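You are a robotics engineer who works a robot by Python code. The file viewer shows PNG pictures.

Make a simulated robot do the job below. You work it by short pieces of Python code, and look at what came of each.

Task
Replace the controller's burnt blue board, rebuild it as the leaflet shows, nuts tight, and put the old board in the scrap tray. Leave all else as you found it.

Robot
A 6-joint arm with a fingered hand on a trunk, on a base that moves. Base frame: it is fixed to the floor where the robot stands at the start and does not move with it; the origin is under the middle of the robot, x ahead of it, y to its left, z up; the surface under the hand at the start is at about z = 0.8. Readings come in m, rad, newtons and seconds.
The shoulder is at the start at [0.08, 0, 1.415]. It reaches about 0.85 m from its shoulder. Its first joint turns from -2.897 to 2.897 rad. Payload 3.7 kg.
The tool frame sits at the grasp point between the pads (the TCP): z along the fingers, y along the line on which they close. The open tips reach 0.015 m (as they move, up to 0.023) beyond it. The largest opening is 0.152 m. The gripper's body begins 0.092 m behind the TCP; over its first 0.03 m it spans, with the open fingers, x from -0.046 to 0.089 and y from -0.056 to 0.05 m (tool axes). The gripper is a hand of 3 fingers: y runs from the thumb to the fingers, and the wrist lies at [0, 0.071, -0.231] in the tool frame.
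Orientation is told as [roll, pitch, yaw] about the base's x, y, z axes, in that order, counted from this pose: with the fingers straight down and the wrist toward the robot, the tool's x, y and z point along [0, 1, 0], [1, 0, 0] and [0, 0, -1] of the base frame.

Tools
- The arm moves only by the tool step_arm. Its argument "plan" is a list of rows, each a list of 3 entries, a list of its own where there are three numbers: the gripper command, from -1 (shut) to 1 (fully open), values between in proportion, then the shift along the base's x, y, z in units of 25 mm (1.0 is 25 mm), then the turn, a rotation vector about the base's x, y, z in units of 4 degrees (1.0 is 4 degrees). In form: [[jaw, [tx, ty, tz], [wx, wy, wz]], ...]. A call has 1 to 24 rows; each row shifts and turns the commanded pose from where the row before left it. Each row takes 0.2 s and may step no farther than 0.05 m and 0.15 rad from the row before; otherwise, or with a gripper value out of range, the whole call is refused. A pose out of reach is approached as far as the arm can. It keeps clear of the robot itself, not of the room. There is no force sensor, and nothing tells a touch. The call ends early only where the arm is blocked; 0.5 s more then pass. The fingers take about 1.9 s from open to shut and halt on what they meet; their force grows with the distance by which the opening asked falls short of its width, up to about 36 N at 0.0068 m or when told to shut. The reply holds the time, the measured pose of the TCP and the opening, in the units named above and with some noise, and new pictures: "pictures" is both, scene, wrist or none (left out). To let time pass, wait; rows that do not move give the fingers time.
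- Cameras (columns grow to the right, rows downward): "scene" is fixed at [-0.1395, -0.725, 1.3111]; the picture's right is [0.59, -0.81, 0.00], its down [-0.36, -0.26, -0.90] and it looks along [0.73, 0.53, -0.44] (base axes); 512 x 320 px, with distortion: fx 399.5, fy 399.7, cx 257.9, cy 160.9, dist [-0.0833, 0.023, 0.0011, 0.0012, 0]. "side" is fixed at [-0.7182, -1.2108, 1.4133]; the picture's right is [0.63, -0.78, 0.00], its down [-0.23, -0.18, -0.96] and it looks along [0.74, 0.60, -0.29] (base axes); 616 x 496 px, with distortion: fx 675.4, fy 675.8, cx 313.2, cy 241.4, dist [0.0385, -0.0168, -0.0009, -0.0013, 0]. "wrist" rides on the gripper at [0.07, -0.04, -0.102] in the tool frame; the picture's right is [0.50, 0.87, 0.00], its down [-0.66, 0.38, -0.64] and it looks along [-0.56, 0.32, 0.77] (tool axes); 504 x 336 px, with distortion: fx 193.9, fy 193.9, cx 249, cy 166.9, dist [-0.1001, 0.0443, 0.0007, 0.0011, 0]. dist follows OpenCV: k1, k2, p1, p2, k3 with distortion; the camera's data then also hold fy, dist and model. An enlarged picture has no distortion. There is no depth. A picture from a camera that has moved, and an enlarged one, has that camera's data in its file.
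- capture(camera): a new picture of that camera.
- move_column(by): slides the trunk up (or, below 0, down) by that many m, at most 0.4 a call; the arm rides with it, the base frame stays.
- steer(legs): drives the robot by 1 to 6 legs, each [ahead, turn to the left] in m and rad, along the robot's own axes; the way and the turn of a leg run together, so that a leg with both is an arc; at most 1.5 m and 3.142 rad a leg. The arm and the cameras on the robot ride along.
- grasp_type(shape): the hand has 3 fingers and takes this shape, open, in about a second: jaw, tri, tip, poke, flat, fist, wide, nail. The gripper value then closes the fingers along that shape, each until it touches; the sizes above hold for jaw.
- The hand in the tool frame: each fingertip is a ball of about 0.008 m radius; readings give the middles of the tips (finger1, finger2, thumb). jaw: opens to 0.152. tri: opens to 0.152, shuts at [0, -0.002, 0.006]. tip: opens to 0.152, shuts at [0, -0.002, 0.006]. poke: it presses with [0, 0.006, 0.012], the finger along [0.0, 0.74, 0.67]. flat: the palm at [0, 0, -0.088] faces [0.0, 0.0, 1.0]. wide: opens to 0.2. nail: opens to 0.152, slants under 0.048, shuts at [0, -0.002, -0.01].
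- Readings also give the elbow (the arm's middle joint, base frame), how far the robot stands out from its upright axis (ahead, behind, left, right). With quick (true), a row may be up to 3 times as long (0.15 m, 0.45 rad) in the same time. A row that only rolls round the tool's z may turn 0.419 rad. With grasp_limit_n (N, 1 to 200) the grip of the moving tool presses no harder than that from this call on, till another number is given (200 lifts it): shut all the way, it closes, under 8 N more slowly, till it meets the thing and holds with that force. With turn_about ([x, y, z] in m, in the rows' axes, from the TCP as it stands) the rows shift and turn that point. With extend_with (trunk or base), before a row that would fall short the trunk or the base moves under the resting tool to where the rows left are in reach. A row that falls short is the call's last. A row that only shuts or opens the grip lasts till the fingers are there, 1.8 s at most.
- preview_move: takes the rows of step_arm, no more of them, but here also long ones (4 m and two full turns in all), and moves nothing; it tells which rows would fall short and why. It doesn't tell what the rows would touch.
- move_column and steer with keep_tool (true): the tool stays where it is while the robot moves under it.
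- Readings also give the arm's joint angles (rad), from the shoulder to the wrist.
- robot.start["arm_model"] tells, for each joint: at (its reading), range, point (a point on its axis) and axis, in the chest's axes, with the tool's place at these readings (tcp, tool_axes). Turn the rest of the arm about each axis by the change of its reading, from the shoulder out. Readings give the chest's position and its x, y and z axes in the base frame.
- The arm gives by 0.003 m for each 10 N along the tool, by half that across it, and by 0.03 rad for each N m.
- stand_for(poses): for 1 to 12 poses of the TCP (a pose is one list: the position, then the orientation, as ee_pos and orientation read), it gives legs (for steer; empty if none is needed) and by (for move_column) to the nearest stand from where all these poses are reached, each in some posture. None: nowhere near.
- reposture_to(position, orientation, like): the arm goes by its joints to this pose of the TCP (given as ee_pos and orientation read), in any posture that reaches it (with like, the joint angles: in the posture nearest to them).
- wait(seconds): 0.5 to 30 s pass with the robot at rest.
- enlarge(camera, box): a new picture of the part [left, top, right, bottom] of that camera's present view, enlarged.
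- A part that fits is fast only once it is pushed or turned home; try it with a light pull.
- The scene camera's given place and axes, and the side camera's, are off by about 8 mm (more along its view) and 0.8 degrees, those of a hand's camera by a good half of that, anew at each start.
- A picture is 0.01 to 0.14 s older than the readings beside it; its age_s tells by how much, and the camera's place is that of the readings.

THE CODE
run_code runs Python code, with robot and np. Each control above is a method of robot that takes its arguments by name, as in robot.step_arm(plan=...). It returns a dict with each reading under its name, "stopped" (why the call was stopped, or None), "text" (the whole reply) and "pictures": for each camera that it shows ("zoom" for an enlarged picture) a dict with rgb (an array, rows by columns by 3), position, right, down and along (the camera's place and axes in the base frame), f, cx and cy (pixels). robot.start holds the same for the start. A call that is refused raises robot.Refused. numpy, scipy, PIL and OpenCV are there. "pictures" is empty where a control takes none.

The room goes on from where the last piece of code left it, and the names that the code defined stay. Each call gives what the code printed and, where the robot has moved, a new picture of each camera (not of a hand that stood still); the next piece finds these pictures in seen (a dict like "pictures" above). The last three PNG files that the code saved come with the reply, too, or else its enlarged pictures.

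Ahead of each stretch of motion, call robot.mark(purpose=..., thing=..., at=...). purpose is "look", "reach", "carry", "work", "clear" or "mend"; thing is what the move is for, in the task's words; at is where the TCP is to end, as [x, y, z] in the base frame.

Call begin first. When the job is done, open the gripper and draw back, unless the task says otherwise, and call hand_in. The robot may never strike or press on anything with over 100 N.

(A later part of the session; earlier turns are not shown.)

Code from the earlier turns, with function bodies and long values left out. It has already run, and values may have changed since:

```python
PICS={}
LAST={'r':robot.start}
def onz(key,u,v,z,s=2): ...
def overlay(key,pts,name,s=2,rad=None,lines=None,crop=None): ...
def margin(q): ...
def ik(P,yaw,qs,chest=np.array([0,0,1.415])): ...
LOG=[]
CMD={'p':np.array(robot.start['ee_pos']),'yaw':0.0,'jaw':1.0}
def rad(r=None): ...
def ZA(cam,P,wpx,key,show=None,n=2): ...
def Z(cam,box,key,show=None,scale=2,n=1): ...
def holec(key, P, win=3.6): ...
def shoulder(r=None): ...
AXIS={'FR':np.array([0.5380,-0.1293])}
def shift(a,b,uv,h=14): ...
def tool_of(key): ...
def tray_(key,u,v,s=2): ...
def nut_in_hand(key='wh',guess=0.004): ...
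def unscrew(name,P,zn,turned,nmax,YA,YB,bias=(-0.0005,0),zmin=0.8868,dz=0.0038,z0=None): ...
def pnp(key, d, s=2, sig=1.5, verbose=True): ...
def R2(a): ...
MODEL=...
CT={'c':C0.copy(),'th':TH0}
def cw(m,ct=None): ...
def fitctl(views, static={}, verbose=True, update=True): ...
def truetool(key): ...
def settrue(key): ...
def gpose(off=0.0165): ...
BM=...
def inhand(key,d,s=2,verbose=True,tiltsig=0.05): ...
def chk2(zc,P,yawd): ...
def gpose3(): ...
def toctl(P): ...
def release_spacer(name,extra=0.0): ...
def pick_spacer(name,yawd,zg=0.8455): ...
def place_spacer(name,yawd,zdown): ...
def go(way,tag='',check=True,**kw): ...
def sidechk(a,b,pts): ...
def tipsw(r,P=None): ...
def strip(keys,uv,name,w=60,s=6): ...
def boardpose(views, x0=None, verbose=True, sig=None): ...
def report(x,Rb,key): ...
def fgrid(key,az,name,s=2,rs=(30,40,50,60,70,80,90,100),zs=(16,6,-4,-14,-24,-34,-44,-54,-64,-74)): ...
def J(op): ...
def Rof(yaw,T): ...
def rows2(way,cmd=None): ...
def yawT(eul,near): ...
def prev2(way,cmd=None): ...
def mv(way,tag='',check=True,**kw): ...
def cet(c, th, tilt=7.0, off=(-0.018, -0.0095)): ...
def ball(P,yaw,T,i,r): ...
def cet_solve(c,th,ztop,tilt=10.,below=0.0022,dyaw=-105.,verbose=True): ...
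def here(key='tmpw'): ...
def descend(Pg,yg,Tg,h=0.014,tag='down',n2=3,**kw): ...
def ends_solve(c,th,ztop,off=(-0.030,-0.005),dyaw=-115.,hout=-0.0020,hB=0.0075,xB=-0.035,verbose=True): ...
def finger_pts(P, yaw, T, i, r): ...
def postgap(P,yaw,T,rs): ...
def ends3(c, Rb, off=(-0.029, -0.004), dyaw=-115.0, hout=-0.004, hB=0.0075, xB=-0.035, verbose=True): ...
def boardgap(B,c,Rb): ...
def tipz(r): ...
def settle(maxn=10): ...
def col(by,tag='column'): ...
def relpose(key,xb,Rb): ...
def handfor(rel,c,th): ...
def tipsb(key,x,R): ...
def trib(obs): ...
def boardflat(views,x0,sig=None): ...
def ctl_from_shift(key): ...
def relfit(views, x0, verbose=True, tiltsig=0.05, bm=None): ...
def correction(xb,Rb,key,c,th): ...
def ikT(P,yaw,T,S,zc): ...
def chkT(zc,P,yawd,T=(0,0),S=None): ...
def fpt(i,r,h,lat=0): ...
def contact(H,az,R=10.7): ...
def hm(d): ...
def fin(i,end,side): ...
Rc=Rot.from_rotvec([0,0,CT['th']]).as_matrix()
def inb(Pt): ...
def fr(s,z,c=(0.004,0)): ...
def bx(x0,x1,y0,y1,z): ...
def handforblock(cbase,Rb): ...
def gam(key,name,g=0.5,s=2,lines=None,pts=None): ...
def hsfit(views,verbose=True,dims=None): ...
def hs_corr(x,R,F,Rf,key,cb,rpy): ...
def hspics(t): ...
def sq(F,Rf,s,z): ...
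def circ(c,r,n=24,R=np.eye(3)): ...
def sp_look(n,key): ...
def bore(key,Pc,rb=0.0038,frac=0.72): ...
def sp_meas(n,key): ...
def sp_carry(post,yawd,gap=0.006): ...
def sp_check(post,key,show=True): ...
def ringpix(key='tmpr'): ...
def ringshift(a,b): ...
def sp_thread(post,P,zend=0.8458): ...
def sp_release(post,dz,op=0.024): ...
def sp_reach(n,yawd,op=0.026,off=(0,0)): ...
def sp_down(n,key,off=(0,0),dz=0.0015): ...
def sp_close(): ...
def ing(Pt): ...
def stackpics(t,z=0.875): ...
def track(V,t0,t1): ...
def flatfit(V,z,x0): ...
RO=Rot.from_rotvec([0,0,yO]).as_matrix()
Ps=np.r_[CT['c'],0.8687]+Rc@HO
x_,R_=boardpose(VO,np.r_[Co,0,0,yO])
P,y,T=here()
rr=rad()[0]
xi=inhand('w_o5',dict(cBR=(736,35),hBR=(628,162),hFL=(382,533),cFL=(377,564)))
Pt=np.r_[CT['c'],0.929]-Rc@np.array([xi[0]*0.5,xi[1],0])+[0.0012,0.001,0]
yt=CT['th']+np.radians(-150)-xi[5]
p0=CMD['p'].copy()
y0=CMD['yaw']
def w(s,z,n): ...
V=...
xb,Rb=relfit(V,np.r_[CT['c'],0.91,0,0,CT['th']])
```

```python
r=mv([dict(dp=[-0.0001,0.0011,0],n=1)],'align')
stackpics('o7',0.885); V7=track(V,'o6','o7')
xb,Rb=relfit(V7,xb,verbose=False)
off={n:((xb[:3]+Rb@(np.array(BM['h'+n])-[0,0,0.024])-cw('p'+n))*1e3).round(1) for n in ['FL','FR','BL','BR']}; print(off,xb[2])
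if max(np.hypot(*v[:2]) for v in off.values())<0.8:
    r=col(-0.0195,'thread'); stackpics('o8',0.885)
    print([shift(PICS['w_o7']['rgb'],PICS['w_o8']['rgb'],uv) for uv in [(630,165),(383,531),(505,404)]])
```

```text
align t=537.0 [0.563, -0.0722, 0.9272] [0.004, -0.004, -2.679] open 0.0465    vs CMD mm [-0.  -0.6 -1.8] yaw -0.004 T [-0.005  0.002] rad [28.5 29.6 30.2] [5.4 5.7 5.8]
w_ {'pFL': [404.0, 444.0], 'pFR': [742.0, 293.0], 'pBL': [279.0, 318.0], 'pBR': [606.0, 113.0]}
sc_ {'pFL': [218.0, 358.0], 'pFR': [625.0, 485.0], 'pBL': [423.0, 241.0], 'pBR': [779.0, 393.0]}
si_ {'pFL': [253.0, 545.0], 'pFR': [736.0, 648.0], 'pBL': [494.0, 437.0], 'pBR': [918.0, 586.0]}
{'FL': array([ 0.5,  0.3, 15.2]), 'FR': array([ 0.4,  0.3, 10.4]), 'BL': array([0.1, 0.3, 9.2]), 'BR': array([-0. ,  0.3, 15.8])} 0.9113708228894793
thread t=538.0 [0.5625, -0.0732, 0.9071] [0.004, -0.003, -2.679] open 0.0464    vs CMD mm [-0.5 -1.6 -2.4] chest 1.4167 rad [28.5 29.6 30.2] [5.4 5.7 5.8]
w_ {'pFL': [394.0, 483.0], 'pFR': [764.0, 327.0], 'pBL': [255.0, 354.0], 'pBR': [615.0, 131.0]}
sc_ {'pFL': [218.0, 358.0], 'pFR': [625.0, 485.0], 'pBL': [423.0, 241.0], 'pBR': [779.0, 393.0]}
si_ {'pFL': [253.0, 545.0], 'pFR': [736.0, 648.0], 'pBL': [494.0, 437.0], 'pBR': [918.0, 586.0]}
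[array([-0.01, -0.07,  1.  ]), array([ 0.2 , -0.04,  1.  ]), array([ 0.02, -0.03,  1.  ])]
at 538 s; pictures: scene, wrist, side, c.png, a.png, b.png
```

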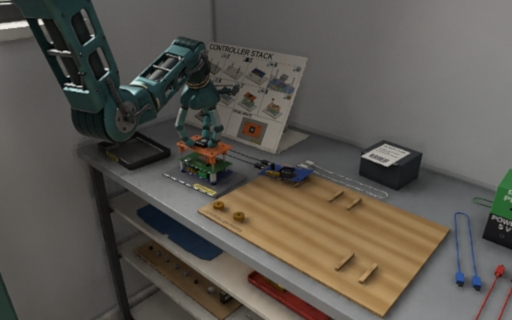

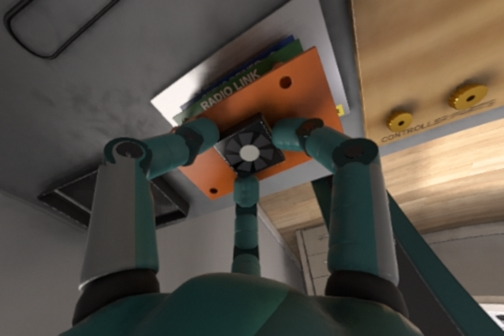

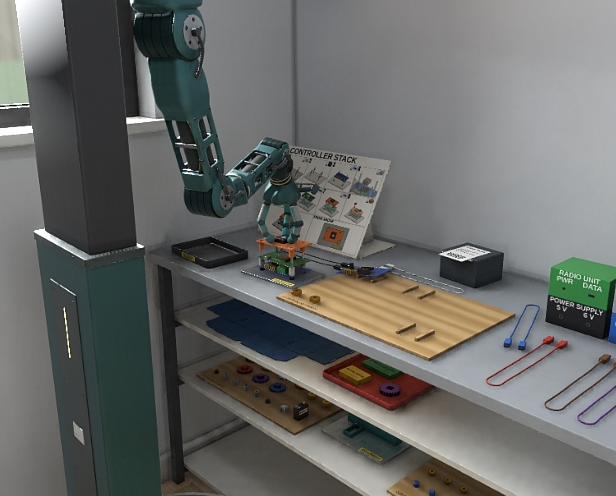

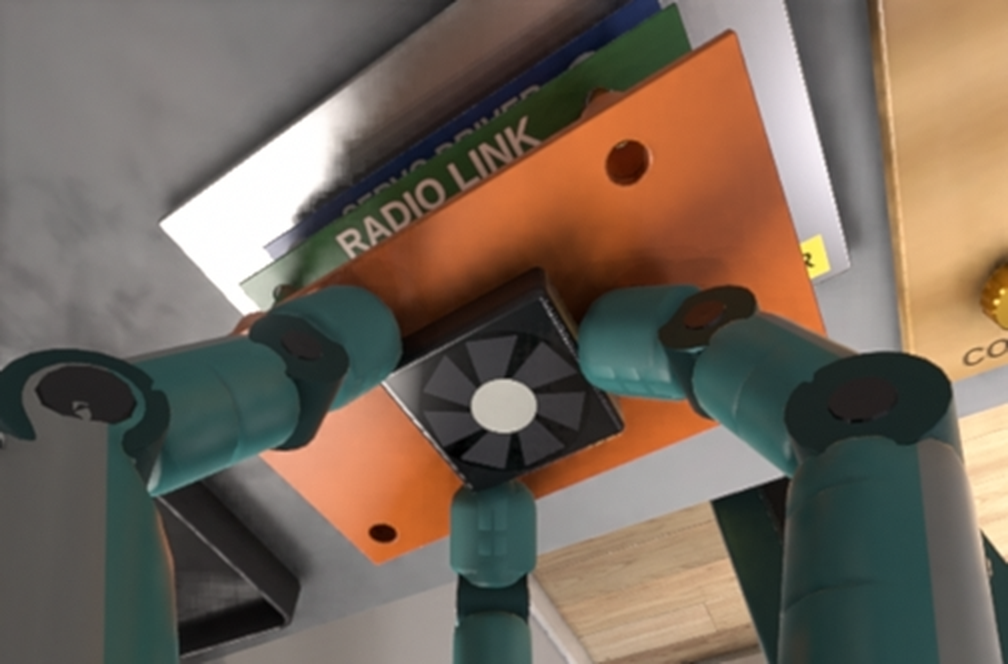

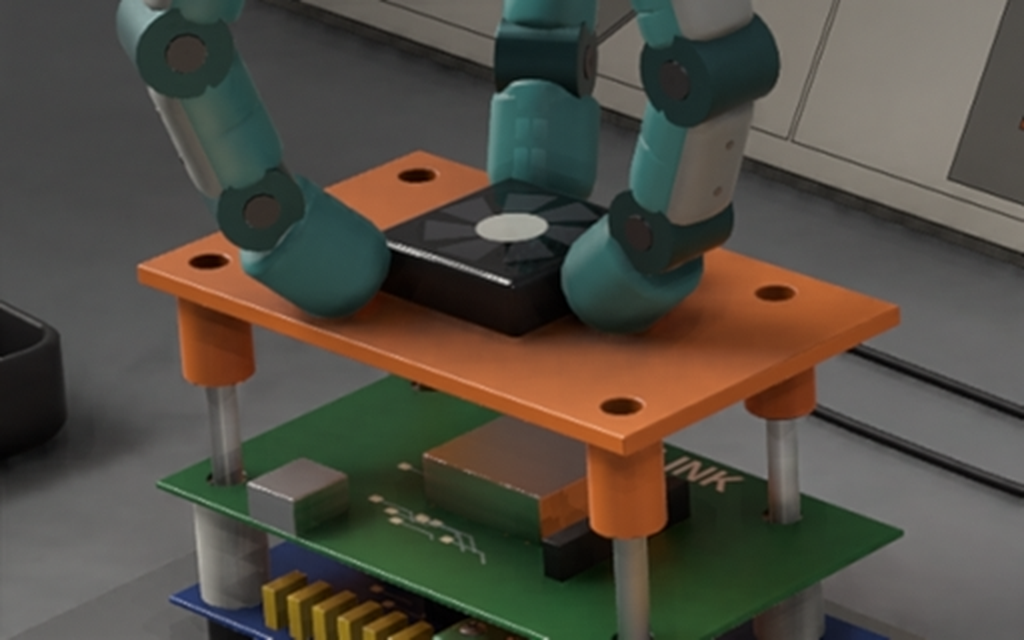

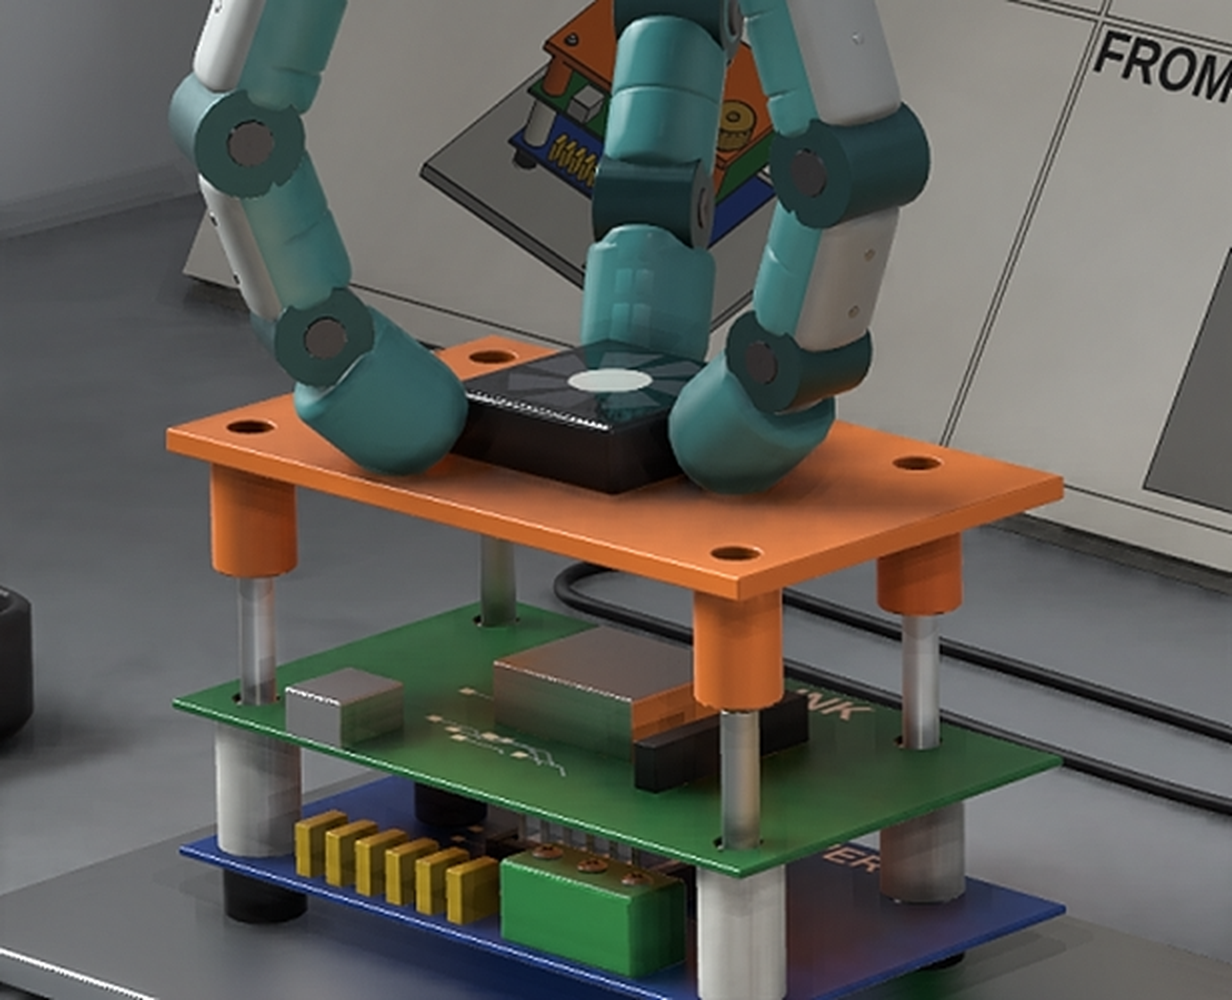

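```python
r=col(-0.0226,'lower')
Z('wrist',[110,40,390,227],'w_o9',n=1); print([shift(PICS['w_o8']['rgb'],PICS['w_o9']['rgb'],uv) for uv in [(505,404),(736,40)]])
robot.mark(purpose='clear',thing='orange fan board',at=[0.5627,-0.073,0.915])
r=mv([dict(jaw=J(0.056),n=1)],'let go')
r=col(0.03,'up')
Z('side',[235,222,338,305],'si_c12',show='b.png'); ctl_from_shift('si_c12')
ZA('scene',np.r_[CT['c'],0.855],76,'sc_o10',show='a.png',n=2)
print(AXIS)
```

```text
lower t=539.0 [0.5612, -0.0739, 0.8844] [0.004, -0.003, -2.679] open 0.0467    vs CMD mm [-1.8 -2.3 -2.5] chest 1.3915 rad [28.5 29.6 30.2] [5.4 5.7 5.8]
[array([ 0.02, -0.03,  1.  ]), array([-0.29, -5.99,  0.99])]
let go t=540.4 [0.5619, -0.073, 0.8839] [0.004, -0.003, -2.679] open 0.056    vs CMD mm [-1.1 -1.4 -3. ] yaw -0.004 T [-0.005  0.001] rad [35.6 35.5 35.9] [5.3 5.8 5.6]
up t=541.5 [0.5613, -0.0738, 0.9139] [0.004, -0.004, -2.679] open 0.0567    vs CMD mm [-1.7 -2.2 -3. ] chest 1.4199 rad [35.6 35.5 35.9] [5.3 5.8 5.6]
shift mm [ 0.58 -0.26] deg 0.25 res [ 0.08  0.17 -0.07 -0.05 -0.   -0.09]
{'FR': array([ 0.538 , -0.1293]), 'BL': array([ 0.5993, -0.0219])}
at 541 s; pictures: scene, wrist, side, b.png, a.png
```

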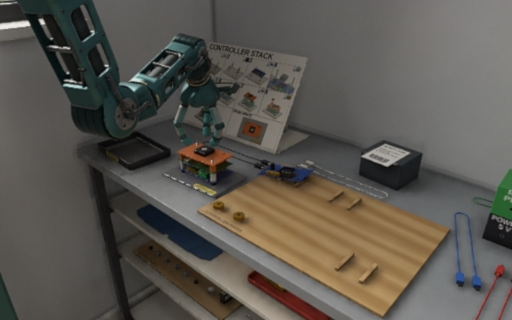

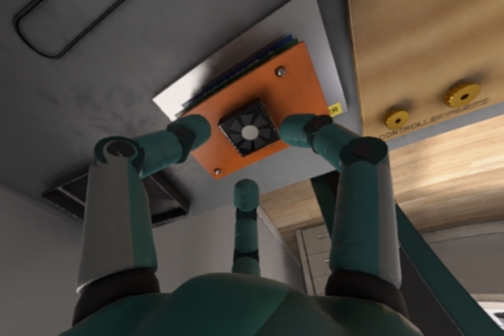

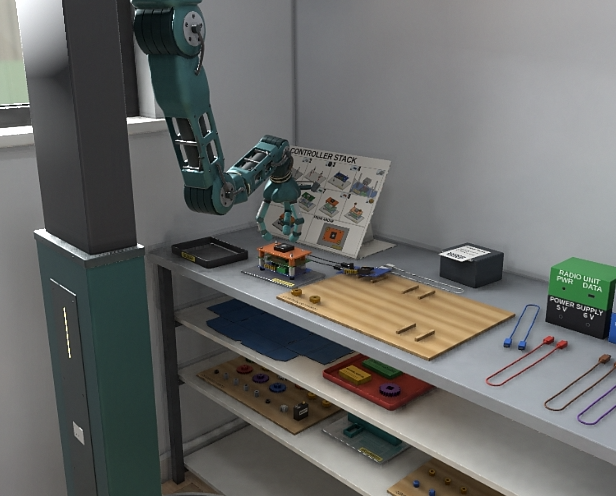

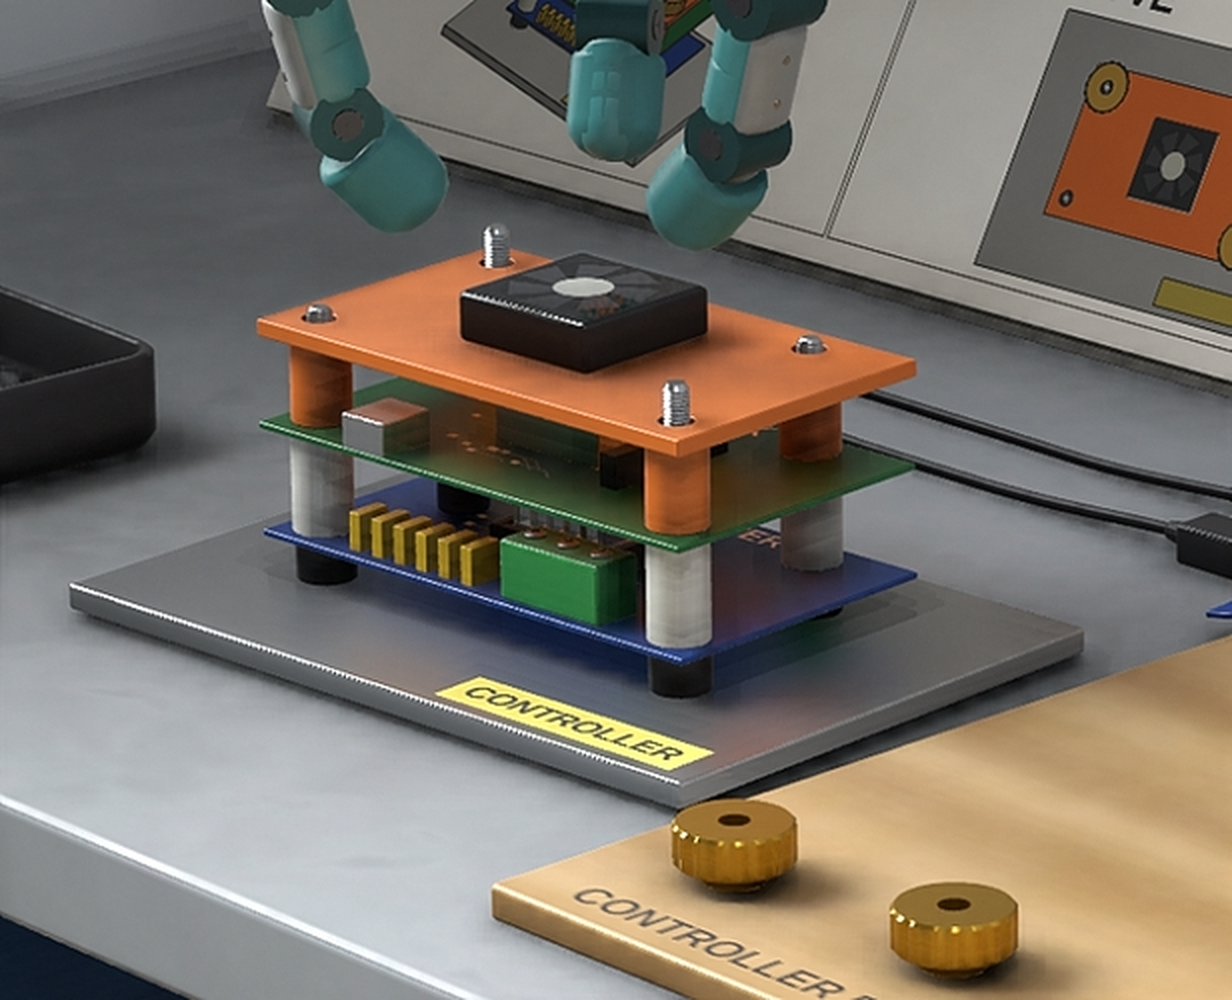

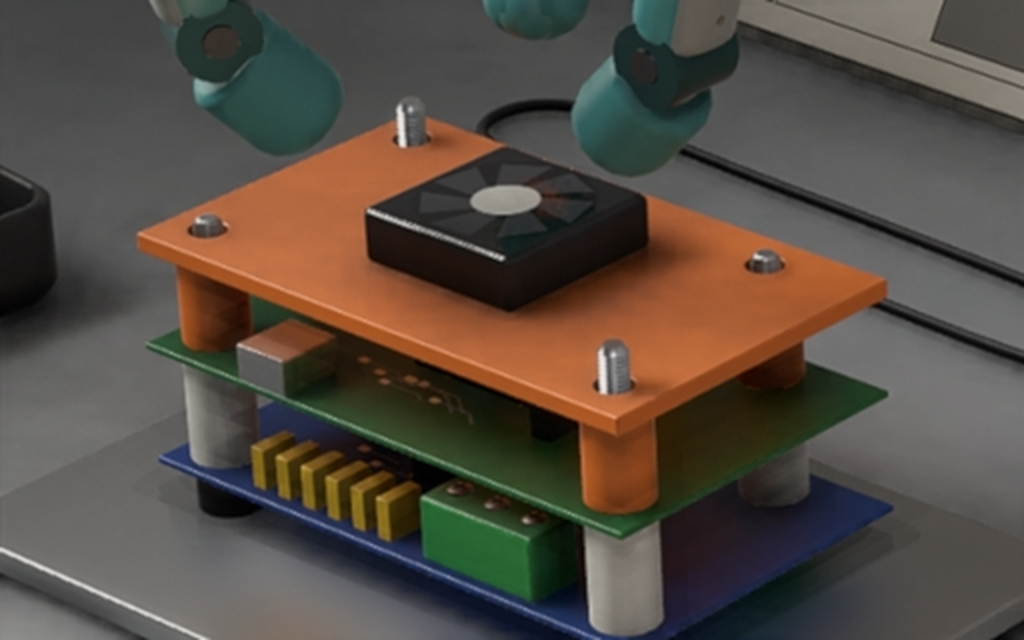

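```python
for tag,r in LOG:
    if 'fingertips' in r and r['clock']<256: print('%-12s'%tag[:12],r['clock'],r['ee_pos'],round(np.degrees(r['orientation'][2])),r['opening'],rad(r)[0],round(r['chest position'][2],3))
```

```text
hover        4.0 [0.5361, -0.1144, 0.99] -135 0.1518 [83.8 84.4 83.9] 1.416
drive        25.1 [0.5342, -0.1099, 0.9905] -134 0.1518 [83.8 84.4 83.9] 1.415
col          26.5 [0.5341, -0.1101, 0.9902] -134 0.1518 [83.8 84.4 83.9] 1.463
above nutFR  28.6 [0.5374, -0.1279, 0.9152] -163 0.0412 [27.2 26.7 34.2] 1.463
settled      29.4 [0.5373, -0.128, 0.9154] -163 0.0302 [16.7 16.1 20.6] 1.463
around nutFR 30.7 [0.5412, -0.1313, 0.8897] -163 0.0466 [31.  31.1 31. ] 1.463
centre       31.6 [0.5377, -0.1279, 0.8892] -163 0.0466 [31.  31.1 31. ] 1.463
grip nutFR   33.3 [0.5371, -0.1293, 0.8867] -163 0.0213 [17.9 17.2 18. ] 1.463
turn 37      35.6 [0.5369, -0.1296, 0.8871] -126 0.021 [17.9 17.4 18. ] 1.463
stroke 1     38.7 [0.5382, -0.1292, 0.8877] -41 0.0203 [17.9 16.8 17.1] 1.463
regrip       42.6 [0.5386, -0.1291, 0.8871] -166 0.0193 [19.  16.8 17.1] 1.464
stroke       46.1 [0.5391, -0.13, 0.8873] -44 0.0194 [18.3 16.8 17.1] 1.464
regrip       50.1 [0.541, -0.1284, 0.8875] -166 0.0216 [20.4 17.6 16. ] 1.463
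stroke       53.6 [0.5369, -0.1285, 0.8869] -44 0.0216 [20.  17.6 16.4] 1.463
regrip       57.7 [0.5399, -0.1292, 0.8892] -166 0.0223 [18.3 18.1 18.6] 1.463
stroke       61.2 [0.5384, -0.1296, 0.8893] -44 0.0221 [18.3 18.1 17.6] 1.463
regrip       66.2 [0.5385, -0.1295, 0.8895] -166 0.0203 [18.3 17.4 18.1] 1.463
stroke       69.7 [0.5398, -0.1299, 0.893] -44 0.0195 [13.2 14.4 11. ] 1.463
back open    72.5 [0.5398, -0.1286, 0.8872] -166 0.0355 [26.2 26.1 26.1] 1.463
shut         73.6 [0.5385, -0.1296, 0.8866] -166 0.0202 [18.5 17.9 19. ] 1.463
stroke       77.0 [0.5402, -0.1298, 0.888] -44 0.0203 [16.9 17.9 18. ] 1.463
regrip       81.4 [0.5392, -0.1305, 0.8874] -166 0.0209 [16.9 18.4 19.4] 1.463
stroke       85.6 [0.5387, -0.1298, 0.8887] -44 0.0189 [16.9 18.4 17.7] 1.463
regrip       90.1 [0.5386, -0.1323, 0.888] -166 0.0212 [17.4 18.4 19. ] 1.463
stroke       93.6 [0.5396, -0.1295, 0.8892] -45 0.0204 [17.4 18.4 19. ] 1.463
regrip       97.9 [0.5373, -0.1298, 0.8896] -166 0.0223 [17.4 17.5 19. ] 1.463
stroke       101.4 [0.5398, -0.13, 0.8916] -44 0.0216 [17.4 17.5 19. ] 1.463
back         104.2 [0.5391, -0.1293, 0.9] -157 0.0351 [25.8 25.1 26.1] 1.463
col          105.1 [0.5392, -0.1302, 0.8998] -157 0.0351 [25.8 25.1 26.1] 1.479
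regrip       107.1 [0.5374, -0.1296, 0.8911] -166 0.02 [17.3 17.6 19. ] 1.478
lower        109.5 [0.5377, -0.1298, 0.8873] -166 0.0209 [17.3 17.6 19. ] 1.478
stroke       113.2 [0.5403, -0.1286, 0.8871] -34 0.0216 [17.3 17.6 19. ] 1.478
regrip       117.7 [0.5363, -0.1295, 0.8876] -166 0.0223 [18.  17.6 20.3] 1.478
stroke       121.4 [0.5392, -0.1292, 0.8883] -34 0.0223 [16.9 17.2 18.6] 1.478
regrip       126.0 [0.5384, -0.1307, 0.888] -166 0.0219 [18.2 18.6 18. ] 1.479
stroke       129.6 [0.5388, -0.1308, 0.888] -34 0.0217 [17.6 18.6 18. ] 1.479
regrip       133.8 [0.5385, -0.1307, 0.8901] -166 0.0194 [18.5 18.2 20. ] 1.479
stroke       138.3 [0.5384, -0.1313, 0.8882] -34 0.0199 [18.6 17.  17.4] 1.478
pull         139.2 [0.5395, -0.1298, 0.89] -34 0.0195 [18.6 17.  17.4] 1.478
carry nut    142.4 [0.4513, -0.2145, 0.8281] -105 0.0188 [18.6 17.  17.4] 1.479
down         143.3 [0.4532, -0.213, 0.8256] -105 0.0189 [18.6 17.  17.4] 1.479
open         144.4 [0.4532, -0.213, 0.8259] -105 0.0364 [26.7 26.5 27. ] 1.479
to BL        147.0 [0.5991, -0.022, 0.9798] -148 0.036 [26.7 26.5 25.3] 1.479
col          148.4 [0.5995, -0.0208, 0.9106] -148 0.036 [26.7 26.5 25.3] 1.409
down         149.7 [0.6005, -0.0233, 0.8855] -146 0.0332 [25.9 25.5 24.9] 1.409
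grip         151.3 [0.6007, -0.0232, 0.885] -146 0.0204 [17.9 18.6 17.8] 1.409
stroke       155.2 [0.6, -0.0218, 0.8879] -21 0.0193 [17.9 18.6 16.5] 1.409
regrip       159.3 [0.6006, -0.0227, 0.8875] -146 0.0218 [18.8 18.6 18.6] 1.409
stroke       162.8 [0.5991, -0.0224, 0.8881] -21 0.0216 [18.9 18.6 17.9] 1.409
regrip       167.3 [0.5988, -0.0213, 0.8872] -146 0.0207 [19.7 17.1 17.9] 1.409
stroke       171.0 [0.5997, -0.0231, 0.8879] -21 0.0207 [19.7 17.1 16.5] 1.408
regrip       175.3 [0.5986, -0.0219, 0.8879] -146 0.0197 [18.7 17.1 19.9] 1.409
stroke       178.8 [0.5985, -0.022, 0.8881] -21 0.0204 [18.7 18.  16.7] 1.409
regrip       182.9 [0.5991, -0.0223, 0.8867] -146 0.0197 [20.2 18.  18.6] 1.409
stroke       186.4 [0.6001, -0.0225, 0.8875] -21 0.02 [18.6 18.  17.9] 1.409
regrip       190.6 [0.5989, -0.0223, 0.8855] -146 0.0204 [18.6 18.  17.9] 1.409
stroke       194.2 [0.5988, -0.0226, 0.8879] -21 0.0201 [18.5 18.  17.9] 1.409
regrip       198.4 [0.5986, -0.0212, 0.8874] -146 0.0213 [19.2 18.  17.9] 1.409
stroke       202.1 [0.5996, -0.0232, 0.8878] -21 0.0214 [18.1 18.  17.9] 1.408
regrip       206.2 [0.5986, -0.0228, 0.8896] -146 0.0215 [18.1 18.8 17.9] 1.408
stroke       209.6 [0.5981, -0.0228, 0.89] -21 0.0204 [18.1 18.8 17.2] 1.408
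regrip       213.7 [0.5999, -0.0226, 0.8884] -146 0.021 [18.1 18.8 18. ] 1.408
stroke       217.2 [0.5989, -0.0221, 0.8886] -21 0.0212 [18.1 18.8 18. ] 1.409
regrip       221.2 [0.6001, -0.0237, 0.8897] -146 0.0203 [17.5 19.6 19.5] 1.409
stroke       224.7 [0.5991, -0.0224, 0.8891] -21 0.0205 [17.5 18.7 17.8] 1.409
regrip       228.7 [0.6003, -0.0233, 0.8887] -146 0.0194 [17.5 19.  17.8] 1.408
stroke       232.3 [0.5992, -0.0217, 0.8902] -21 0.0194 [17.5 18.1 17.8] 1.409
regrip       236.7 [0.6003, -0.0226, 0.8906] -146 0.023 [17.5 20.  19.1] 1.41
stroke       240.2 [0.6009, -0.0217, 0.8895] -21 0.023 [17.  18.3 17.3] 1.408
pull         241.2 [0.6005, -0.0219, 0.8906] -21 0.0227 [17.8 18.3 17.3] 1.408
regrip       245.6 [0.6002, -0.0219, 0.8875] -146 0.0208 [18.3 18.3 18.6] 1.408
stroke       247.6 [0.6003, -0.0235, 0.8925] -85 0.0219 [14.3 14.9 15.6] 1.408
carry        251.1 [0.4431, -0.2768, 0.8278] -130 0.0205 [14.3 16.1 15.3] 1.408
down         252.0 [0.4425, -0.2766, 0.8251] -130 0.0204 [14.3 16.1 15.3] 1.408
open         253.2 [0.4425, -0.2766, 0.8254] -130 0.036 [26.1 26.  25.9] 1.408
above orange 255.9 [0.587, -0.0769, 0.9021] -123 0.1208 [70.9 69.5 70.3] 1.408
at 541 s; pictures: none, as the robot has not moved
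```

```python
S=shoulder()
for n in ['FR','BL']:
    Pn=np.r_[cw('p'+n)[:2],0.889]
    for zc in [1.38,1.41,1.44,1.46,1.48]:
        chest=np.array([S[0]-0.08,S[1],zc]); q,e=ikT(Pn,np.radians(-140),(0,0),S,zc); s=''
        for yd in range(-170,181,10):
            if yd==-170: q,e=ikT(Pn,np.radians(yd),(0,0),S,zc)
            else: q,e=ik(Pn,np.radians(yd),q,chest)
            s+='R' if e>5e-4 else ('.' if margin(q)>0.03 else 'x')
        print(n,zc,s)
print(' '*8+''.join('0' if y==0 else ('|' if y%90==0 else ' ') for y in range(-170,181,10)))
```

```text
FR 1.38 x........xxxxxxxxxxxxxxxxxx........x
FR 1.41 x.........xxxxxxxxxxxxxxxx.........x
FR 1.44 x..........xxxxxxxxxxxxxx..........x
FR 1.46 x...........xxxxxxxxxxxx...........x
FR 1.48 x............xxxxxxxxxx............x
BL 1.38 xx..........xxxxxxxxxxxxxx..........
BL 1.41 xx.............xx.RR.xRRRRRRRRRRRRRR
BL 1.44 xx.............RRRRRRRRRRRRRRRRRRRRR
BL 1.46 xx...........RRRRRRRRRRRR.RRRRRRRRRR
BL 1.48 xx..........RRRRRRRRRRRRRRRRRRRRRRRR
                |        0        |        |
at 541 s; pictures: none, as the robot has not moved
```

```python
NUT={}
for n,P0 in [('n1',[0.4525,-0.2128,0.821]),('n2',[0.4439,-0.2765,0.821])]:
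    ZA('scene',np.array(P0),36,'sc_'+n,n=2); ZA('side',np.array(P0),40,'si_'+n,n=2)
    a=onz('sc_'+n,*holec('sc_'+n,P0)[0],0.8209,1); b=onz('si_'+n,*holec('si_'+n,P0)[0],0.8209,1); NUT[n]=(a+b)/2; print(n,a.round(4),b.round(4))
for yd in [-120,-105,-95,-85]: print(yd,chkT(1.42,NUT['n1']+[0,0,0.004],yd),chkT(1.42,NUT['n1']+[0,0,0.03],yd),chkT(1.48,NUT['n1']+[0,0,0.085],yd))
for yd in [-50,-45,-40,-35]: print(yd,chkT(1.48,cw('pFR')+[0,0,0.022],yd),chkT(1.473,cw('pFR')+[0,0,0.012],yd))
```

```text
n1 [ 0.452  -0.2131  0.8209] [ 0.4523 -0.213   0.8209]
n2 [ 0.4436 -0.2769  0.8209] [ 0.4438 -0.2768  0.8209]
-120 ok(m0.49 el1.66 err0.0) ok(m0.41 el1.76 err0.0) ok(m0.43 el1.74 err0.0)
-105 ok(m0.33 el1.60 err0.0) ok(m0.25 el1.70 err0.0) ok(m0.27 el1.68 err0.0)
-95 ok(m0.23 el1.56 err0.0) ok(m0.15 el1.66 err0.0) ok(m0.16 el1.64 err0.0)
-85 ok(m0.13 el1.51 err0.0) ok(m0.05 el1.62 err0.0) ok(m0.07 el1.60 err0.0)
-50 ok(m0.04 el1.12 err0.0) ok(m0.05 el1.10 err0.0)
-45 NO(m0.01 el1.09 err0.0) NO(m0.02 el1.07 err0.0)
-40 NO(m-0.02 el1.06 err0.0) NO(m-0.01 el1.05 err0.0)
-35 NO(m-0.04 el1.04 err0.0) NO(m-0.03 el1.02 err0.0)
at 541 s; pictures: 1690_zoom.png, 1692_zoom.png, 1693_zoom.png
```

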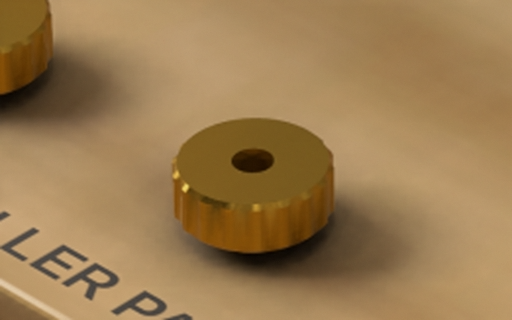

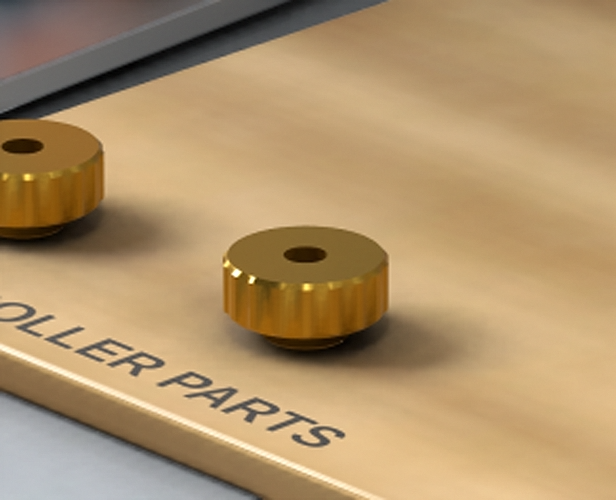

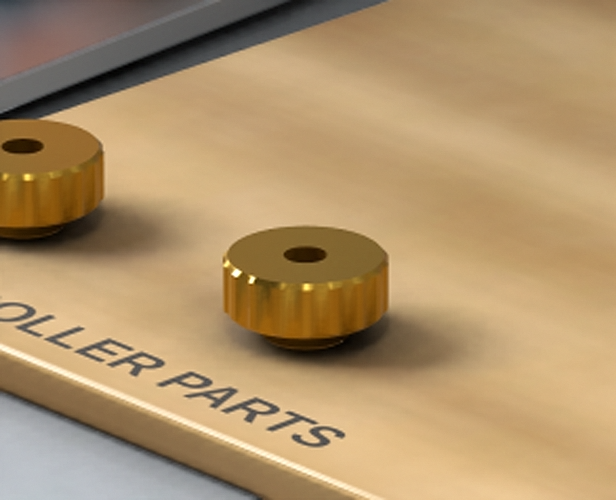

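```python
def nut_reach(n,yawd,zt=0.912):
    Pg=NUT[n]+[0,0,0.0037]; yg=np.radians(yawd); p0=CMD['p'].copy(); y0=CMD['yaw']; d=np.linalg.norm(Pg[:2]-p0[:2])
    robot.mark(purpose='reach',thing='a brass nut on the mat',at=Pg.tolist())
    def w(s,z,n,sy=None): return dict(p=[*(p0[:2]+s*(Pg[:2]-p0[:2])),z],yaw=y0+(s if sy is None else sy)*(yg-y0),T=[0,0],jaw=J(0.036),n=n)
    ang=abs(yg-y0); n2=max(int(np.ceil((d-0.065)/0.034)),int(np.ceil(0.62*ang/0.13)))
    way=[w(0.012/d,max(zt,p0[2]),1,0.06),w(1-0.053/d,zt-0.004,n2,0.68),w(1-0.028/d,0.89,1,0.8),w(1-0.01/d,0.868,1,0.9),w(1-0.002/d,0.853,1,0.97),w(1,0.846,1,1)]
    mv(way,'over nut')
def nut_meas(n,key):
    ZA('wrist',NUT[n],130,'w_'+key,n=2); uv,sc=holec('w_'+key,NUT[n]); Q=onz('w_'+key,*uv,0.8209,1); P,E=truetool('w_'+key)
    print('   vs NUT',((Q-NUT[n])*1e3).round(1),'TCP-nut top',((P-Q)*1e3).round(1)); overlay('w_'+key,[Q],'c.png'); return Q,P
def nut_down(n,key):
    Q,P=nut_meas(n,key+'a'); NUT[n]=(NUT[n]+Q)/2; Pg=NUT[n]+[0,0,0.0036]; e=P-CMD['p']; pc=Pg-e*np.array([0.7,0.7,0.85])
    mv([dict(p=[*pc[:2],CMD['p'][2]-0.008],n=1),dict(p=pc+[0,0,0.003],n=1),dict(p=pc,n=1)],'down')
    return nut_meas(n,key+'b')
nut_reach('n1',-100)
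Q,P=nut_down('n1','n1')
ZA('side',NUT['n1'],50,'si_n1b',show='b.png')
```

```text
over nut t=543.9 [0.452, -0.2128, 0.8439] [0.003, 0.005, -1.749] open 0.0351    vs CMD mm [-0.2  0.2 -2.1] yaw -0.004 T [ 0.004 -0.004] rad [25.6 26.3 26.5] [6.5 5.7 6.4]
   vs NUT [0.1 0.6 0. ] TCP-nut top [-0.4 -0.9 21.9]
down t=545.0 [0.4503, -0.2132, 0.826] [0.003, 0.003, -1.749] open 0.0351    vs CMD mm [-2.1 -0.7 -1.2] yaw -0.004 T [ 0.002 -0.003] rad [25.6 26.3 26.5] [6.5 5.7 6.4]
   vs NUT [-1.5  0.5  0. ] TCP-nut top [-0.  -1.3  4.7]
at 545 s; pictures: scene, wrist, side, c.png, b.png
```

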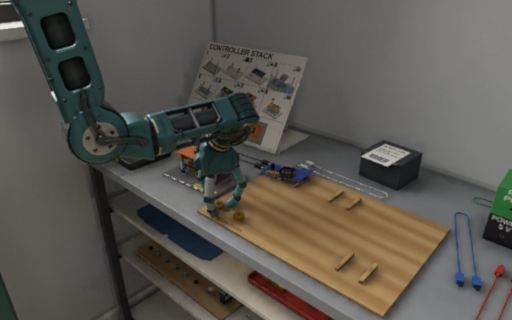

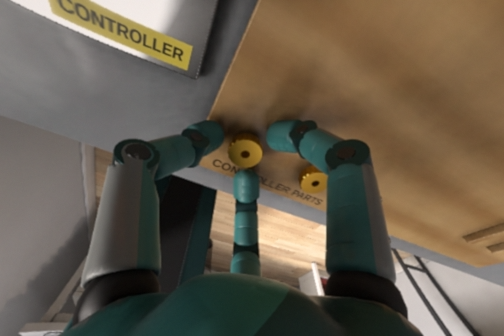

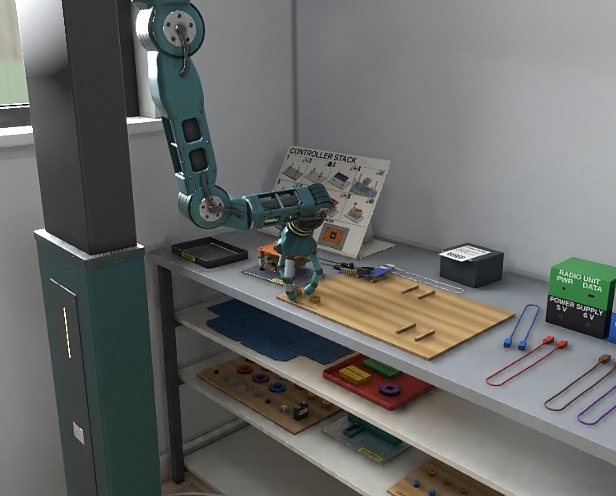

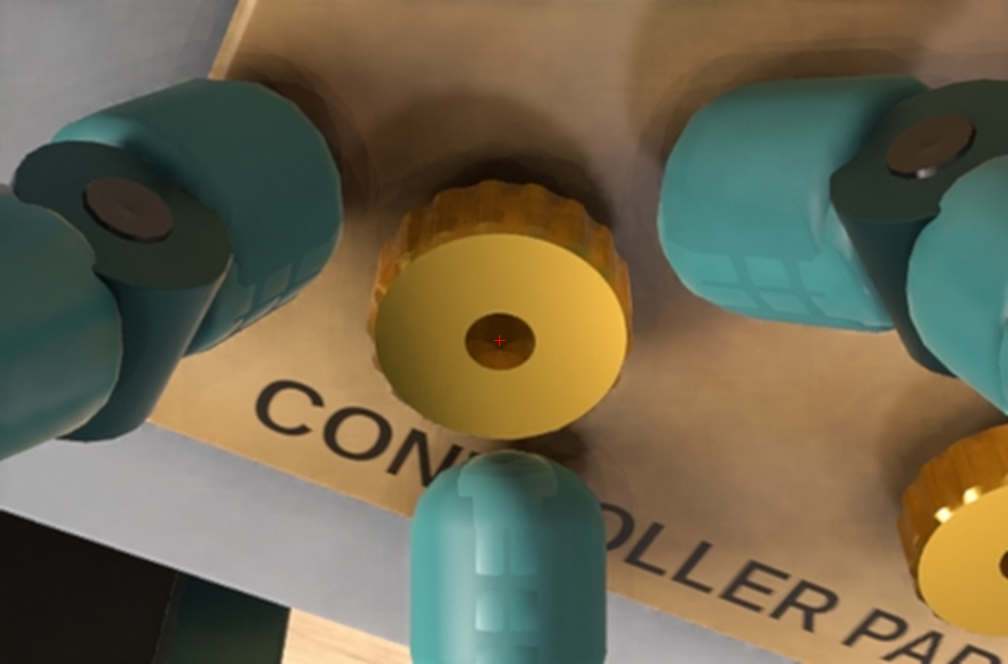

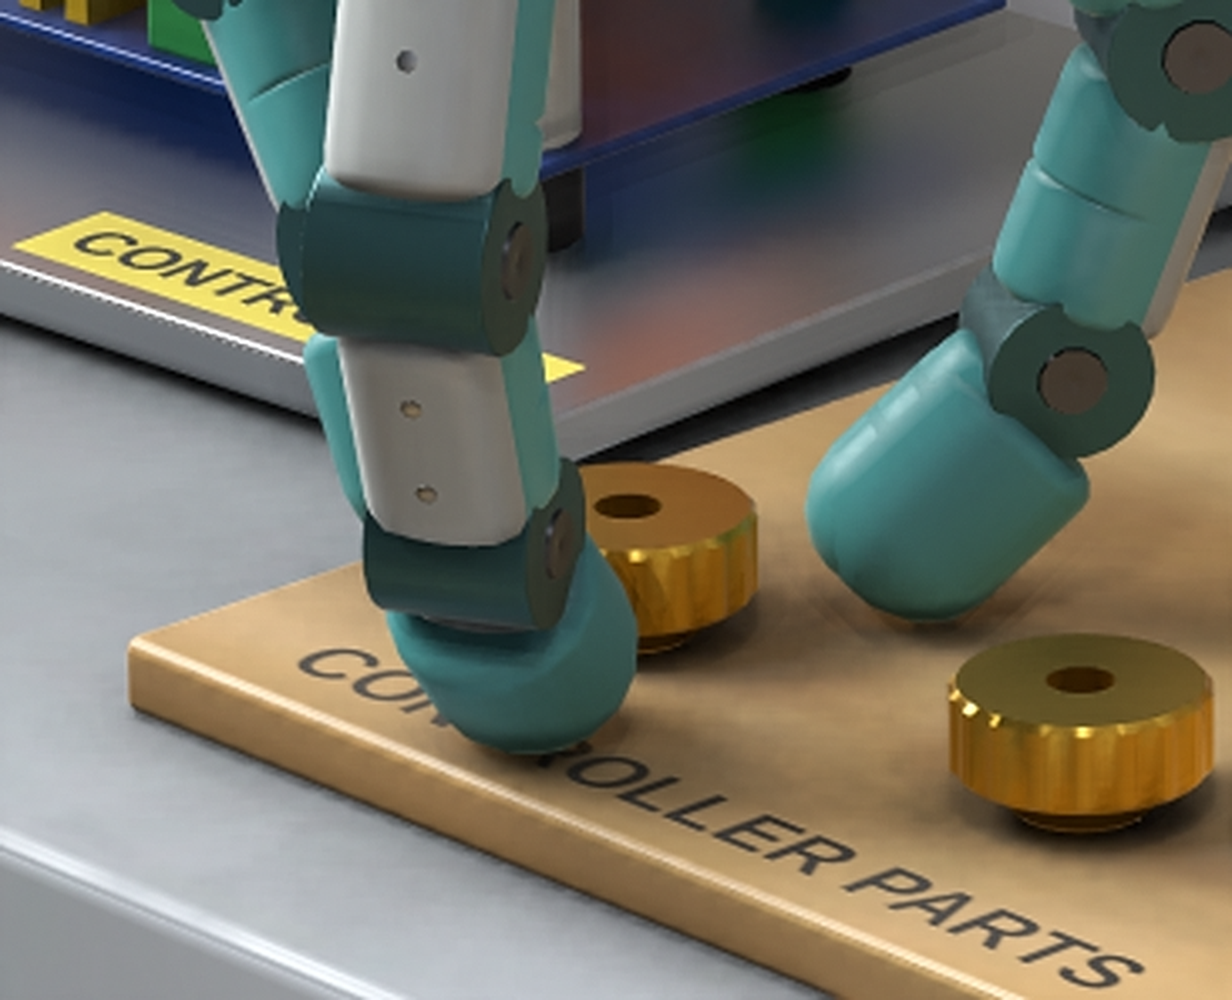

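```python
r=mv([dict(dp=[0.0007,0.0011,-0.001],n=1),dict(jaw=-1,n=1)],'close',grasp_limit_n=10); rr=rad()[0]; assert 16.3<rr.mean()<20.5, rr
print('in hand',nut_in_hand())
tip=cw('pFR'); robot.mark(purpose='carry',thing='a brass nut to the front right thread',at=[tip[0],tip[1],0.8895])
r=col(1.4805-LAST['r']['chest position'][2],'lift'); print('in hand',nut_in_hand())
def nut_carry(post,yawd,zh=0.902):
    tip=cw('p'+post); yg=np.radians(yawd); p0=CMD['p'].copy(); y0=CMD['yaw']; d=np.linalg.norm(tip[:2]-p0[:2]); ang=abs(yg-y0)
    def w(s,z,n,sy=None): return dict(p=[*(p0[:2]+s*(tip[:2]-p0[:2])),z],yaw=y0+(s if sy is None else sy)*(yg-y0),T=[0,0],n=n)
    n2=max(int(np.ceil((d-0.05)/0.03)),int(np.ceil(0.72*ang/0.13)))
    mv([w(0.008/d,max(p0[2]+0.012,0.895),1,0.05),w(0.03/d,0.909,1,0.14),w(1-0.02/d,0.91,n2,0.84),w(1-0.005/d,0.907,1,0.94),w(1,zh,1,1)],'over thread')
nut_carry('FR',-50)
def nut_check(post,key):
    tip=cw('p'+post); ih=nut_in_hand(); ZA('wrist',CMD['p']-[0,0,0.012],130,'w_'+key,n=2); P,E=truetool('w_'+key)
    print('   TCP-tip',((P-tip)*1e3).round(1),'in hand',ih,'T',yawT(E,CMD['yaw'])[1].round(4))
    ax=[tip+[0,0,-0.012],tip+[0,0,0.025]]; ZA('scene',tip+[0,0,0.008],36,'sc_'+key); ZA('side',tip+[0,0,0.008],36,'si_'+key)
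    for k,nm in [('sc_','a.png'),('si_','b.png'),('w_','c.png')]: overlay(k+key,[P,tip],nm,lines=[ax])
    return P,tip
P,tip=nut_check('FR','n1c')
```

```text
close t=546.6 [0.4513, -0.2125, 0.8234] [0.003, 0.003, -1.751] open 0.0185    vs CMD mm [-1.8 -1.1 -2.8] yaw -0.006 T [ 0.002 -0.003] rad [19.7 17.7 17.6] [5.5 5.8 5.9]
in hand [0.3 0.6 3.3]
lift t=547.9 [0.4525, -0.214, 0.8815] [0.003, 0.003, -1.751] open 0.0188    vs CMD mm [-0.6 -2.6 -4.6] chest 1.4798 rad [19.7 17.7 17.6] [5.5 5.8 5.9]
in hand [0.3 0.5 3.4]
over thread t=550.1 [0.5298, -0.1321, 0.8971] [-0.005, 0.0, -0.876] open 0.0185    vs CMD mm [-1.3 -1.7 -4.9] yaw -0.003 T [-0.003  0.004] rad [19.7 17.7 17.6] [5.5 5.8 5.9]
   TCP-tip [-2.  -0.9 20.2] in hand [0.3 0.6 3.6] T [-0.0028  0.0031]
at 550 s; pictures: scene, wrist, side, a.png, b.png, c.png
```

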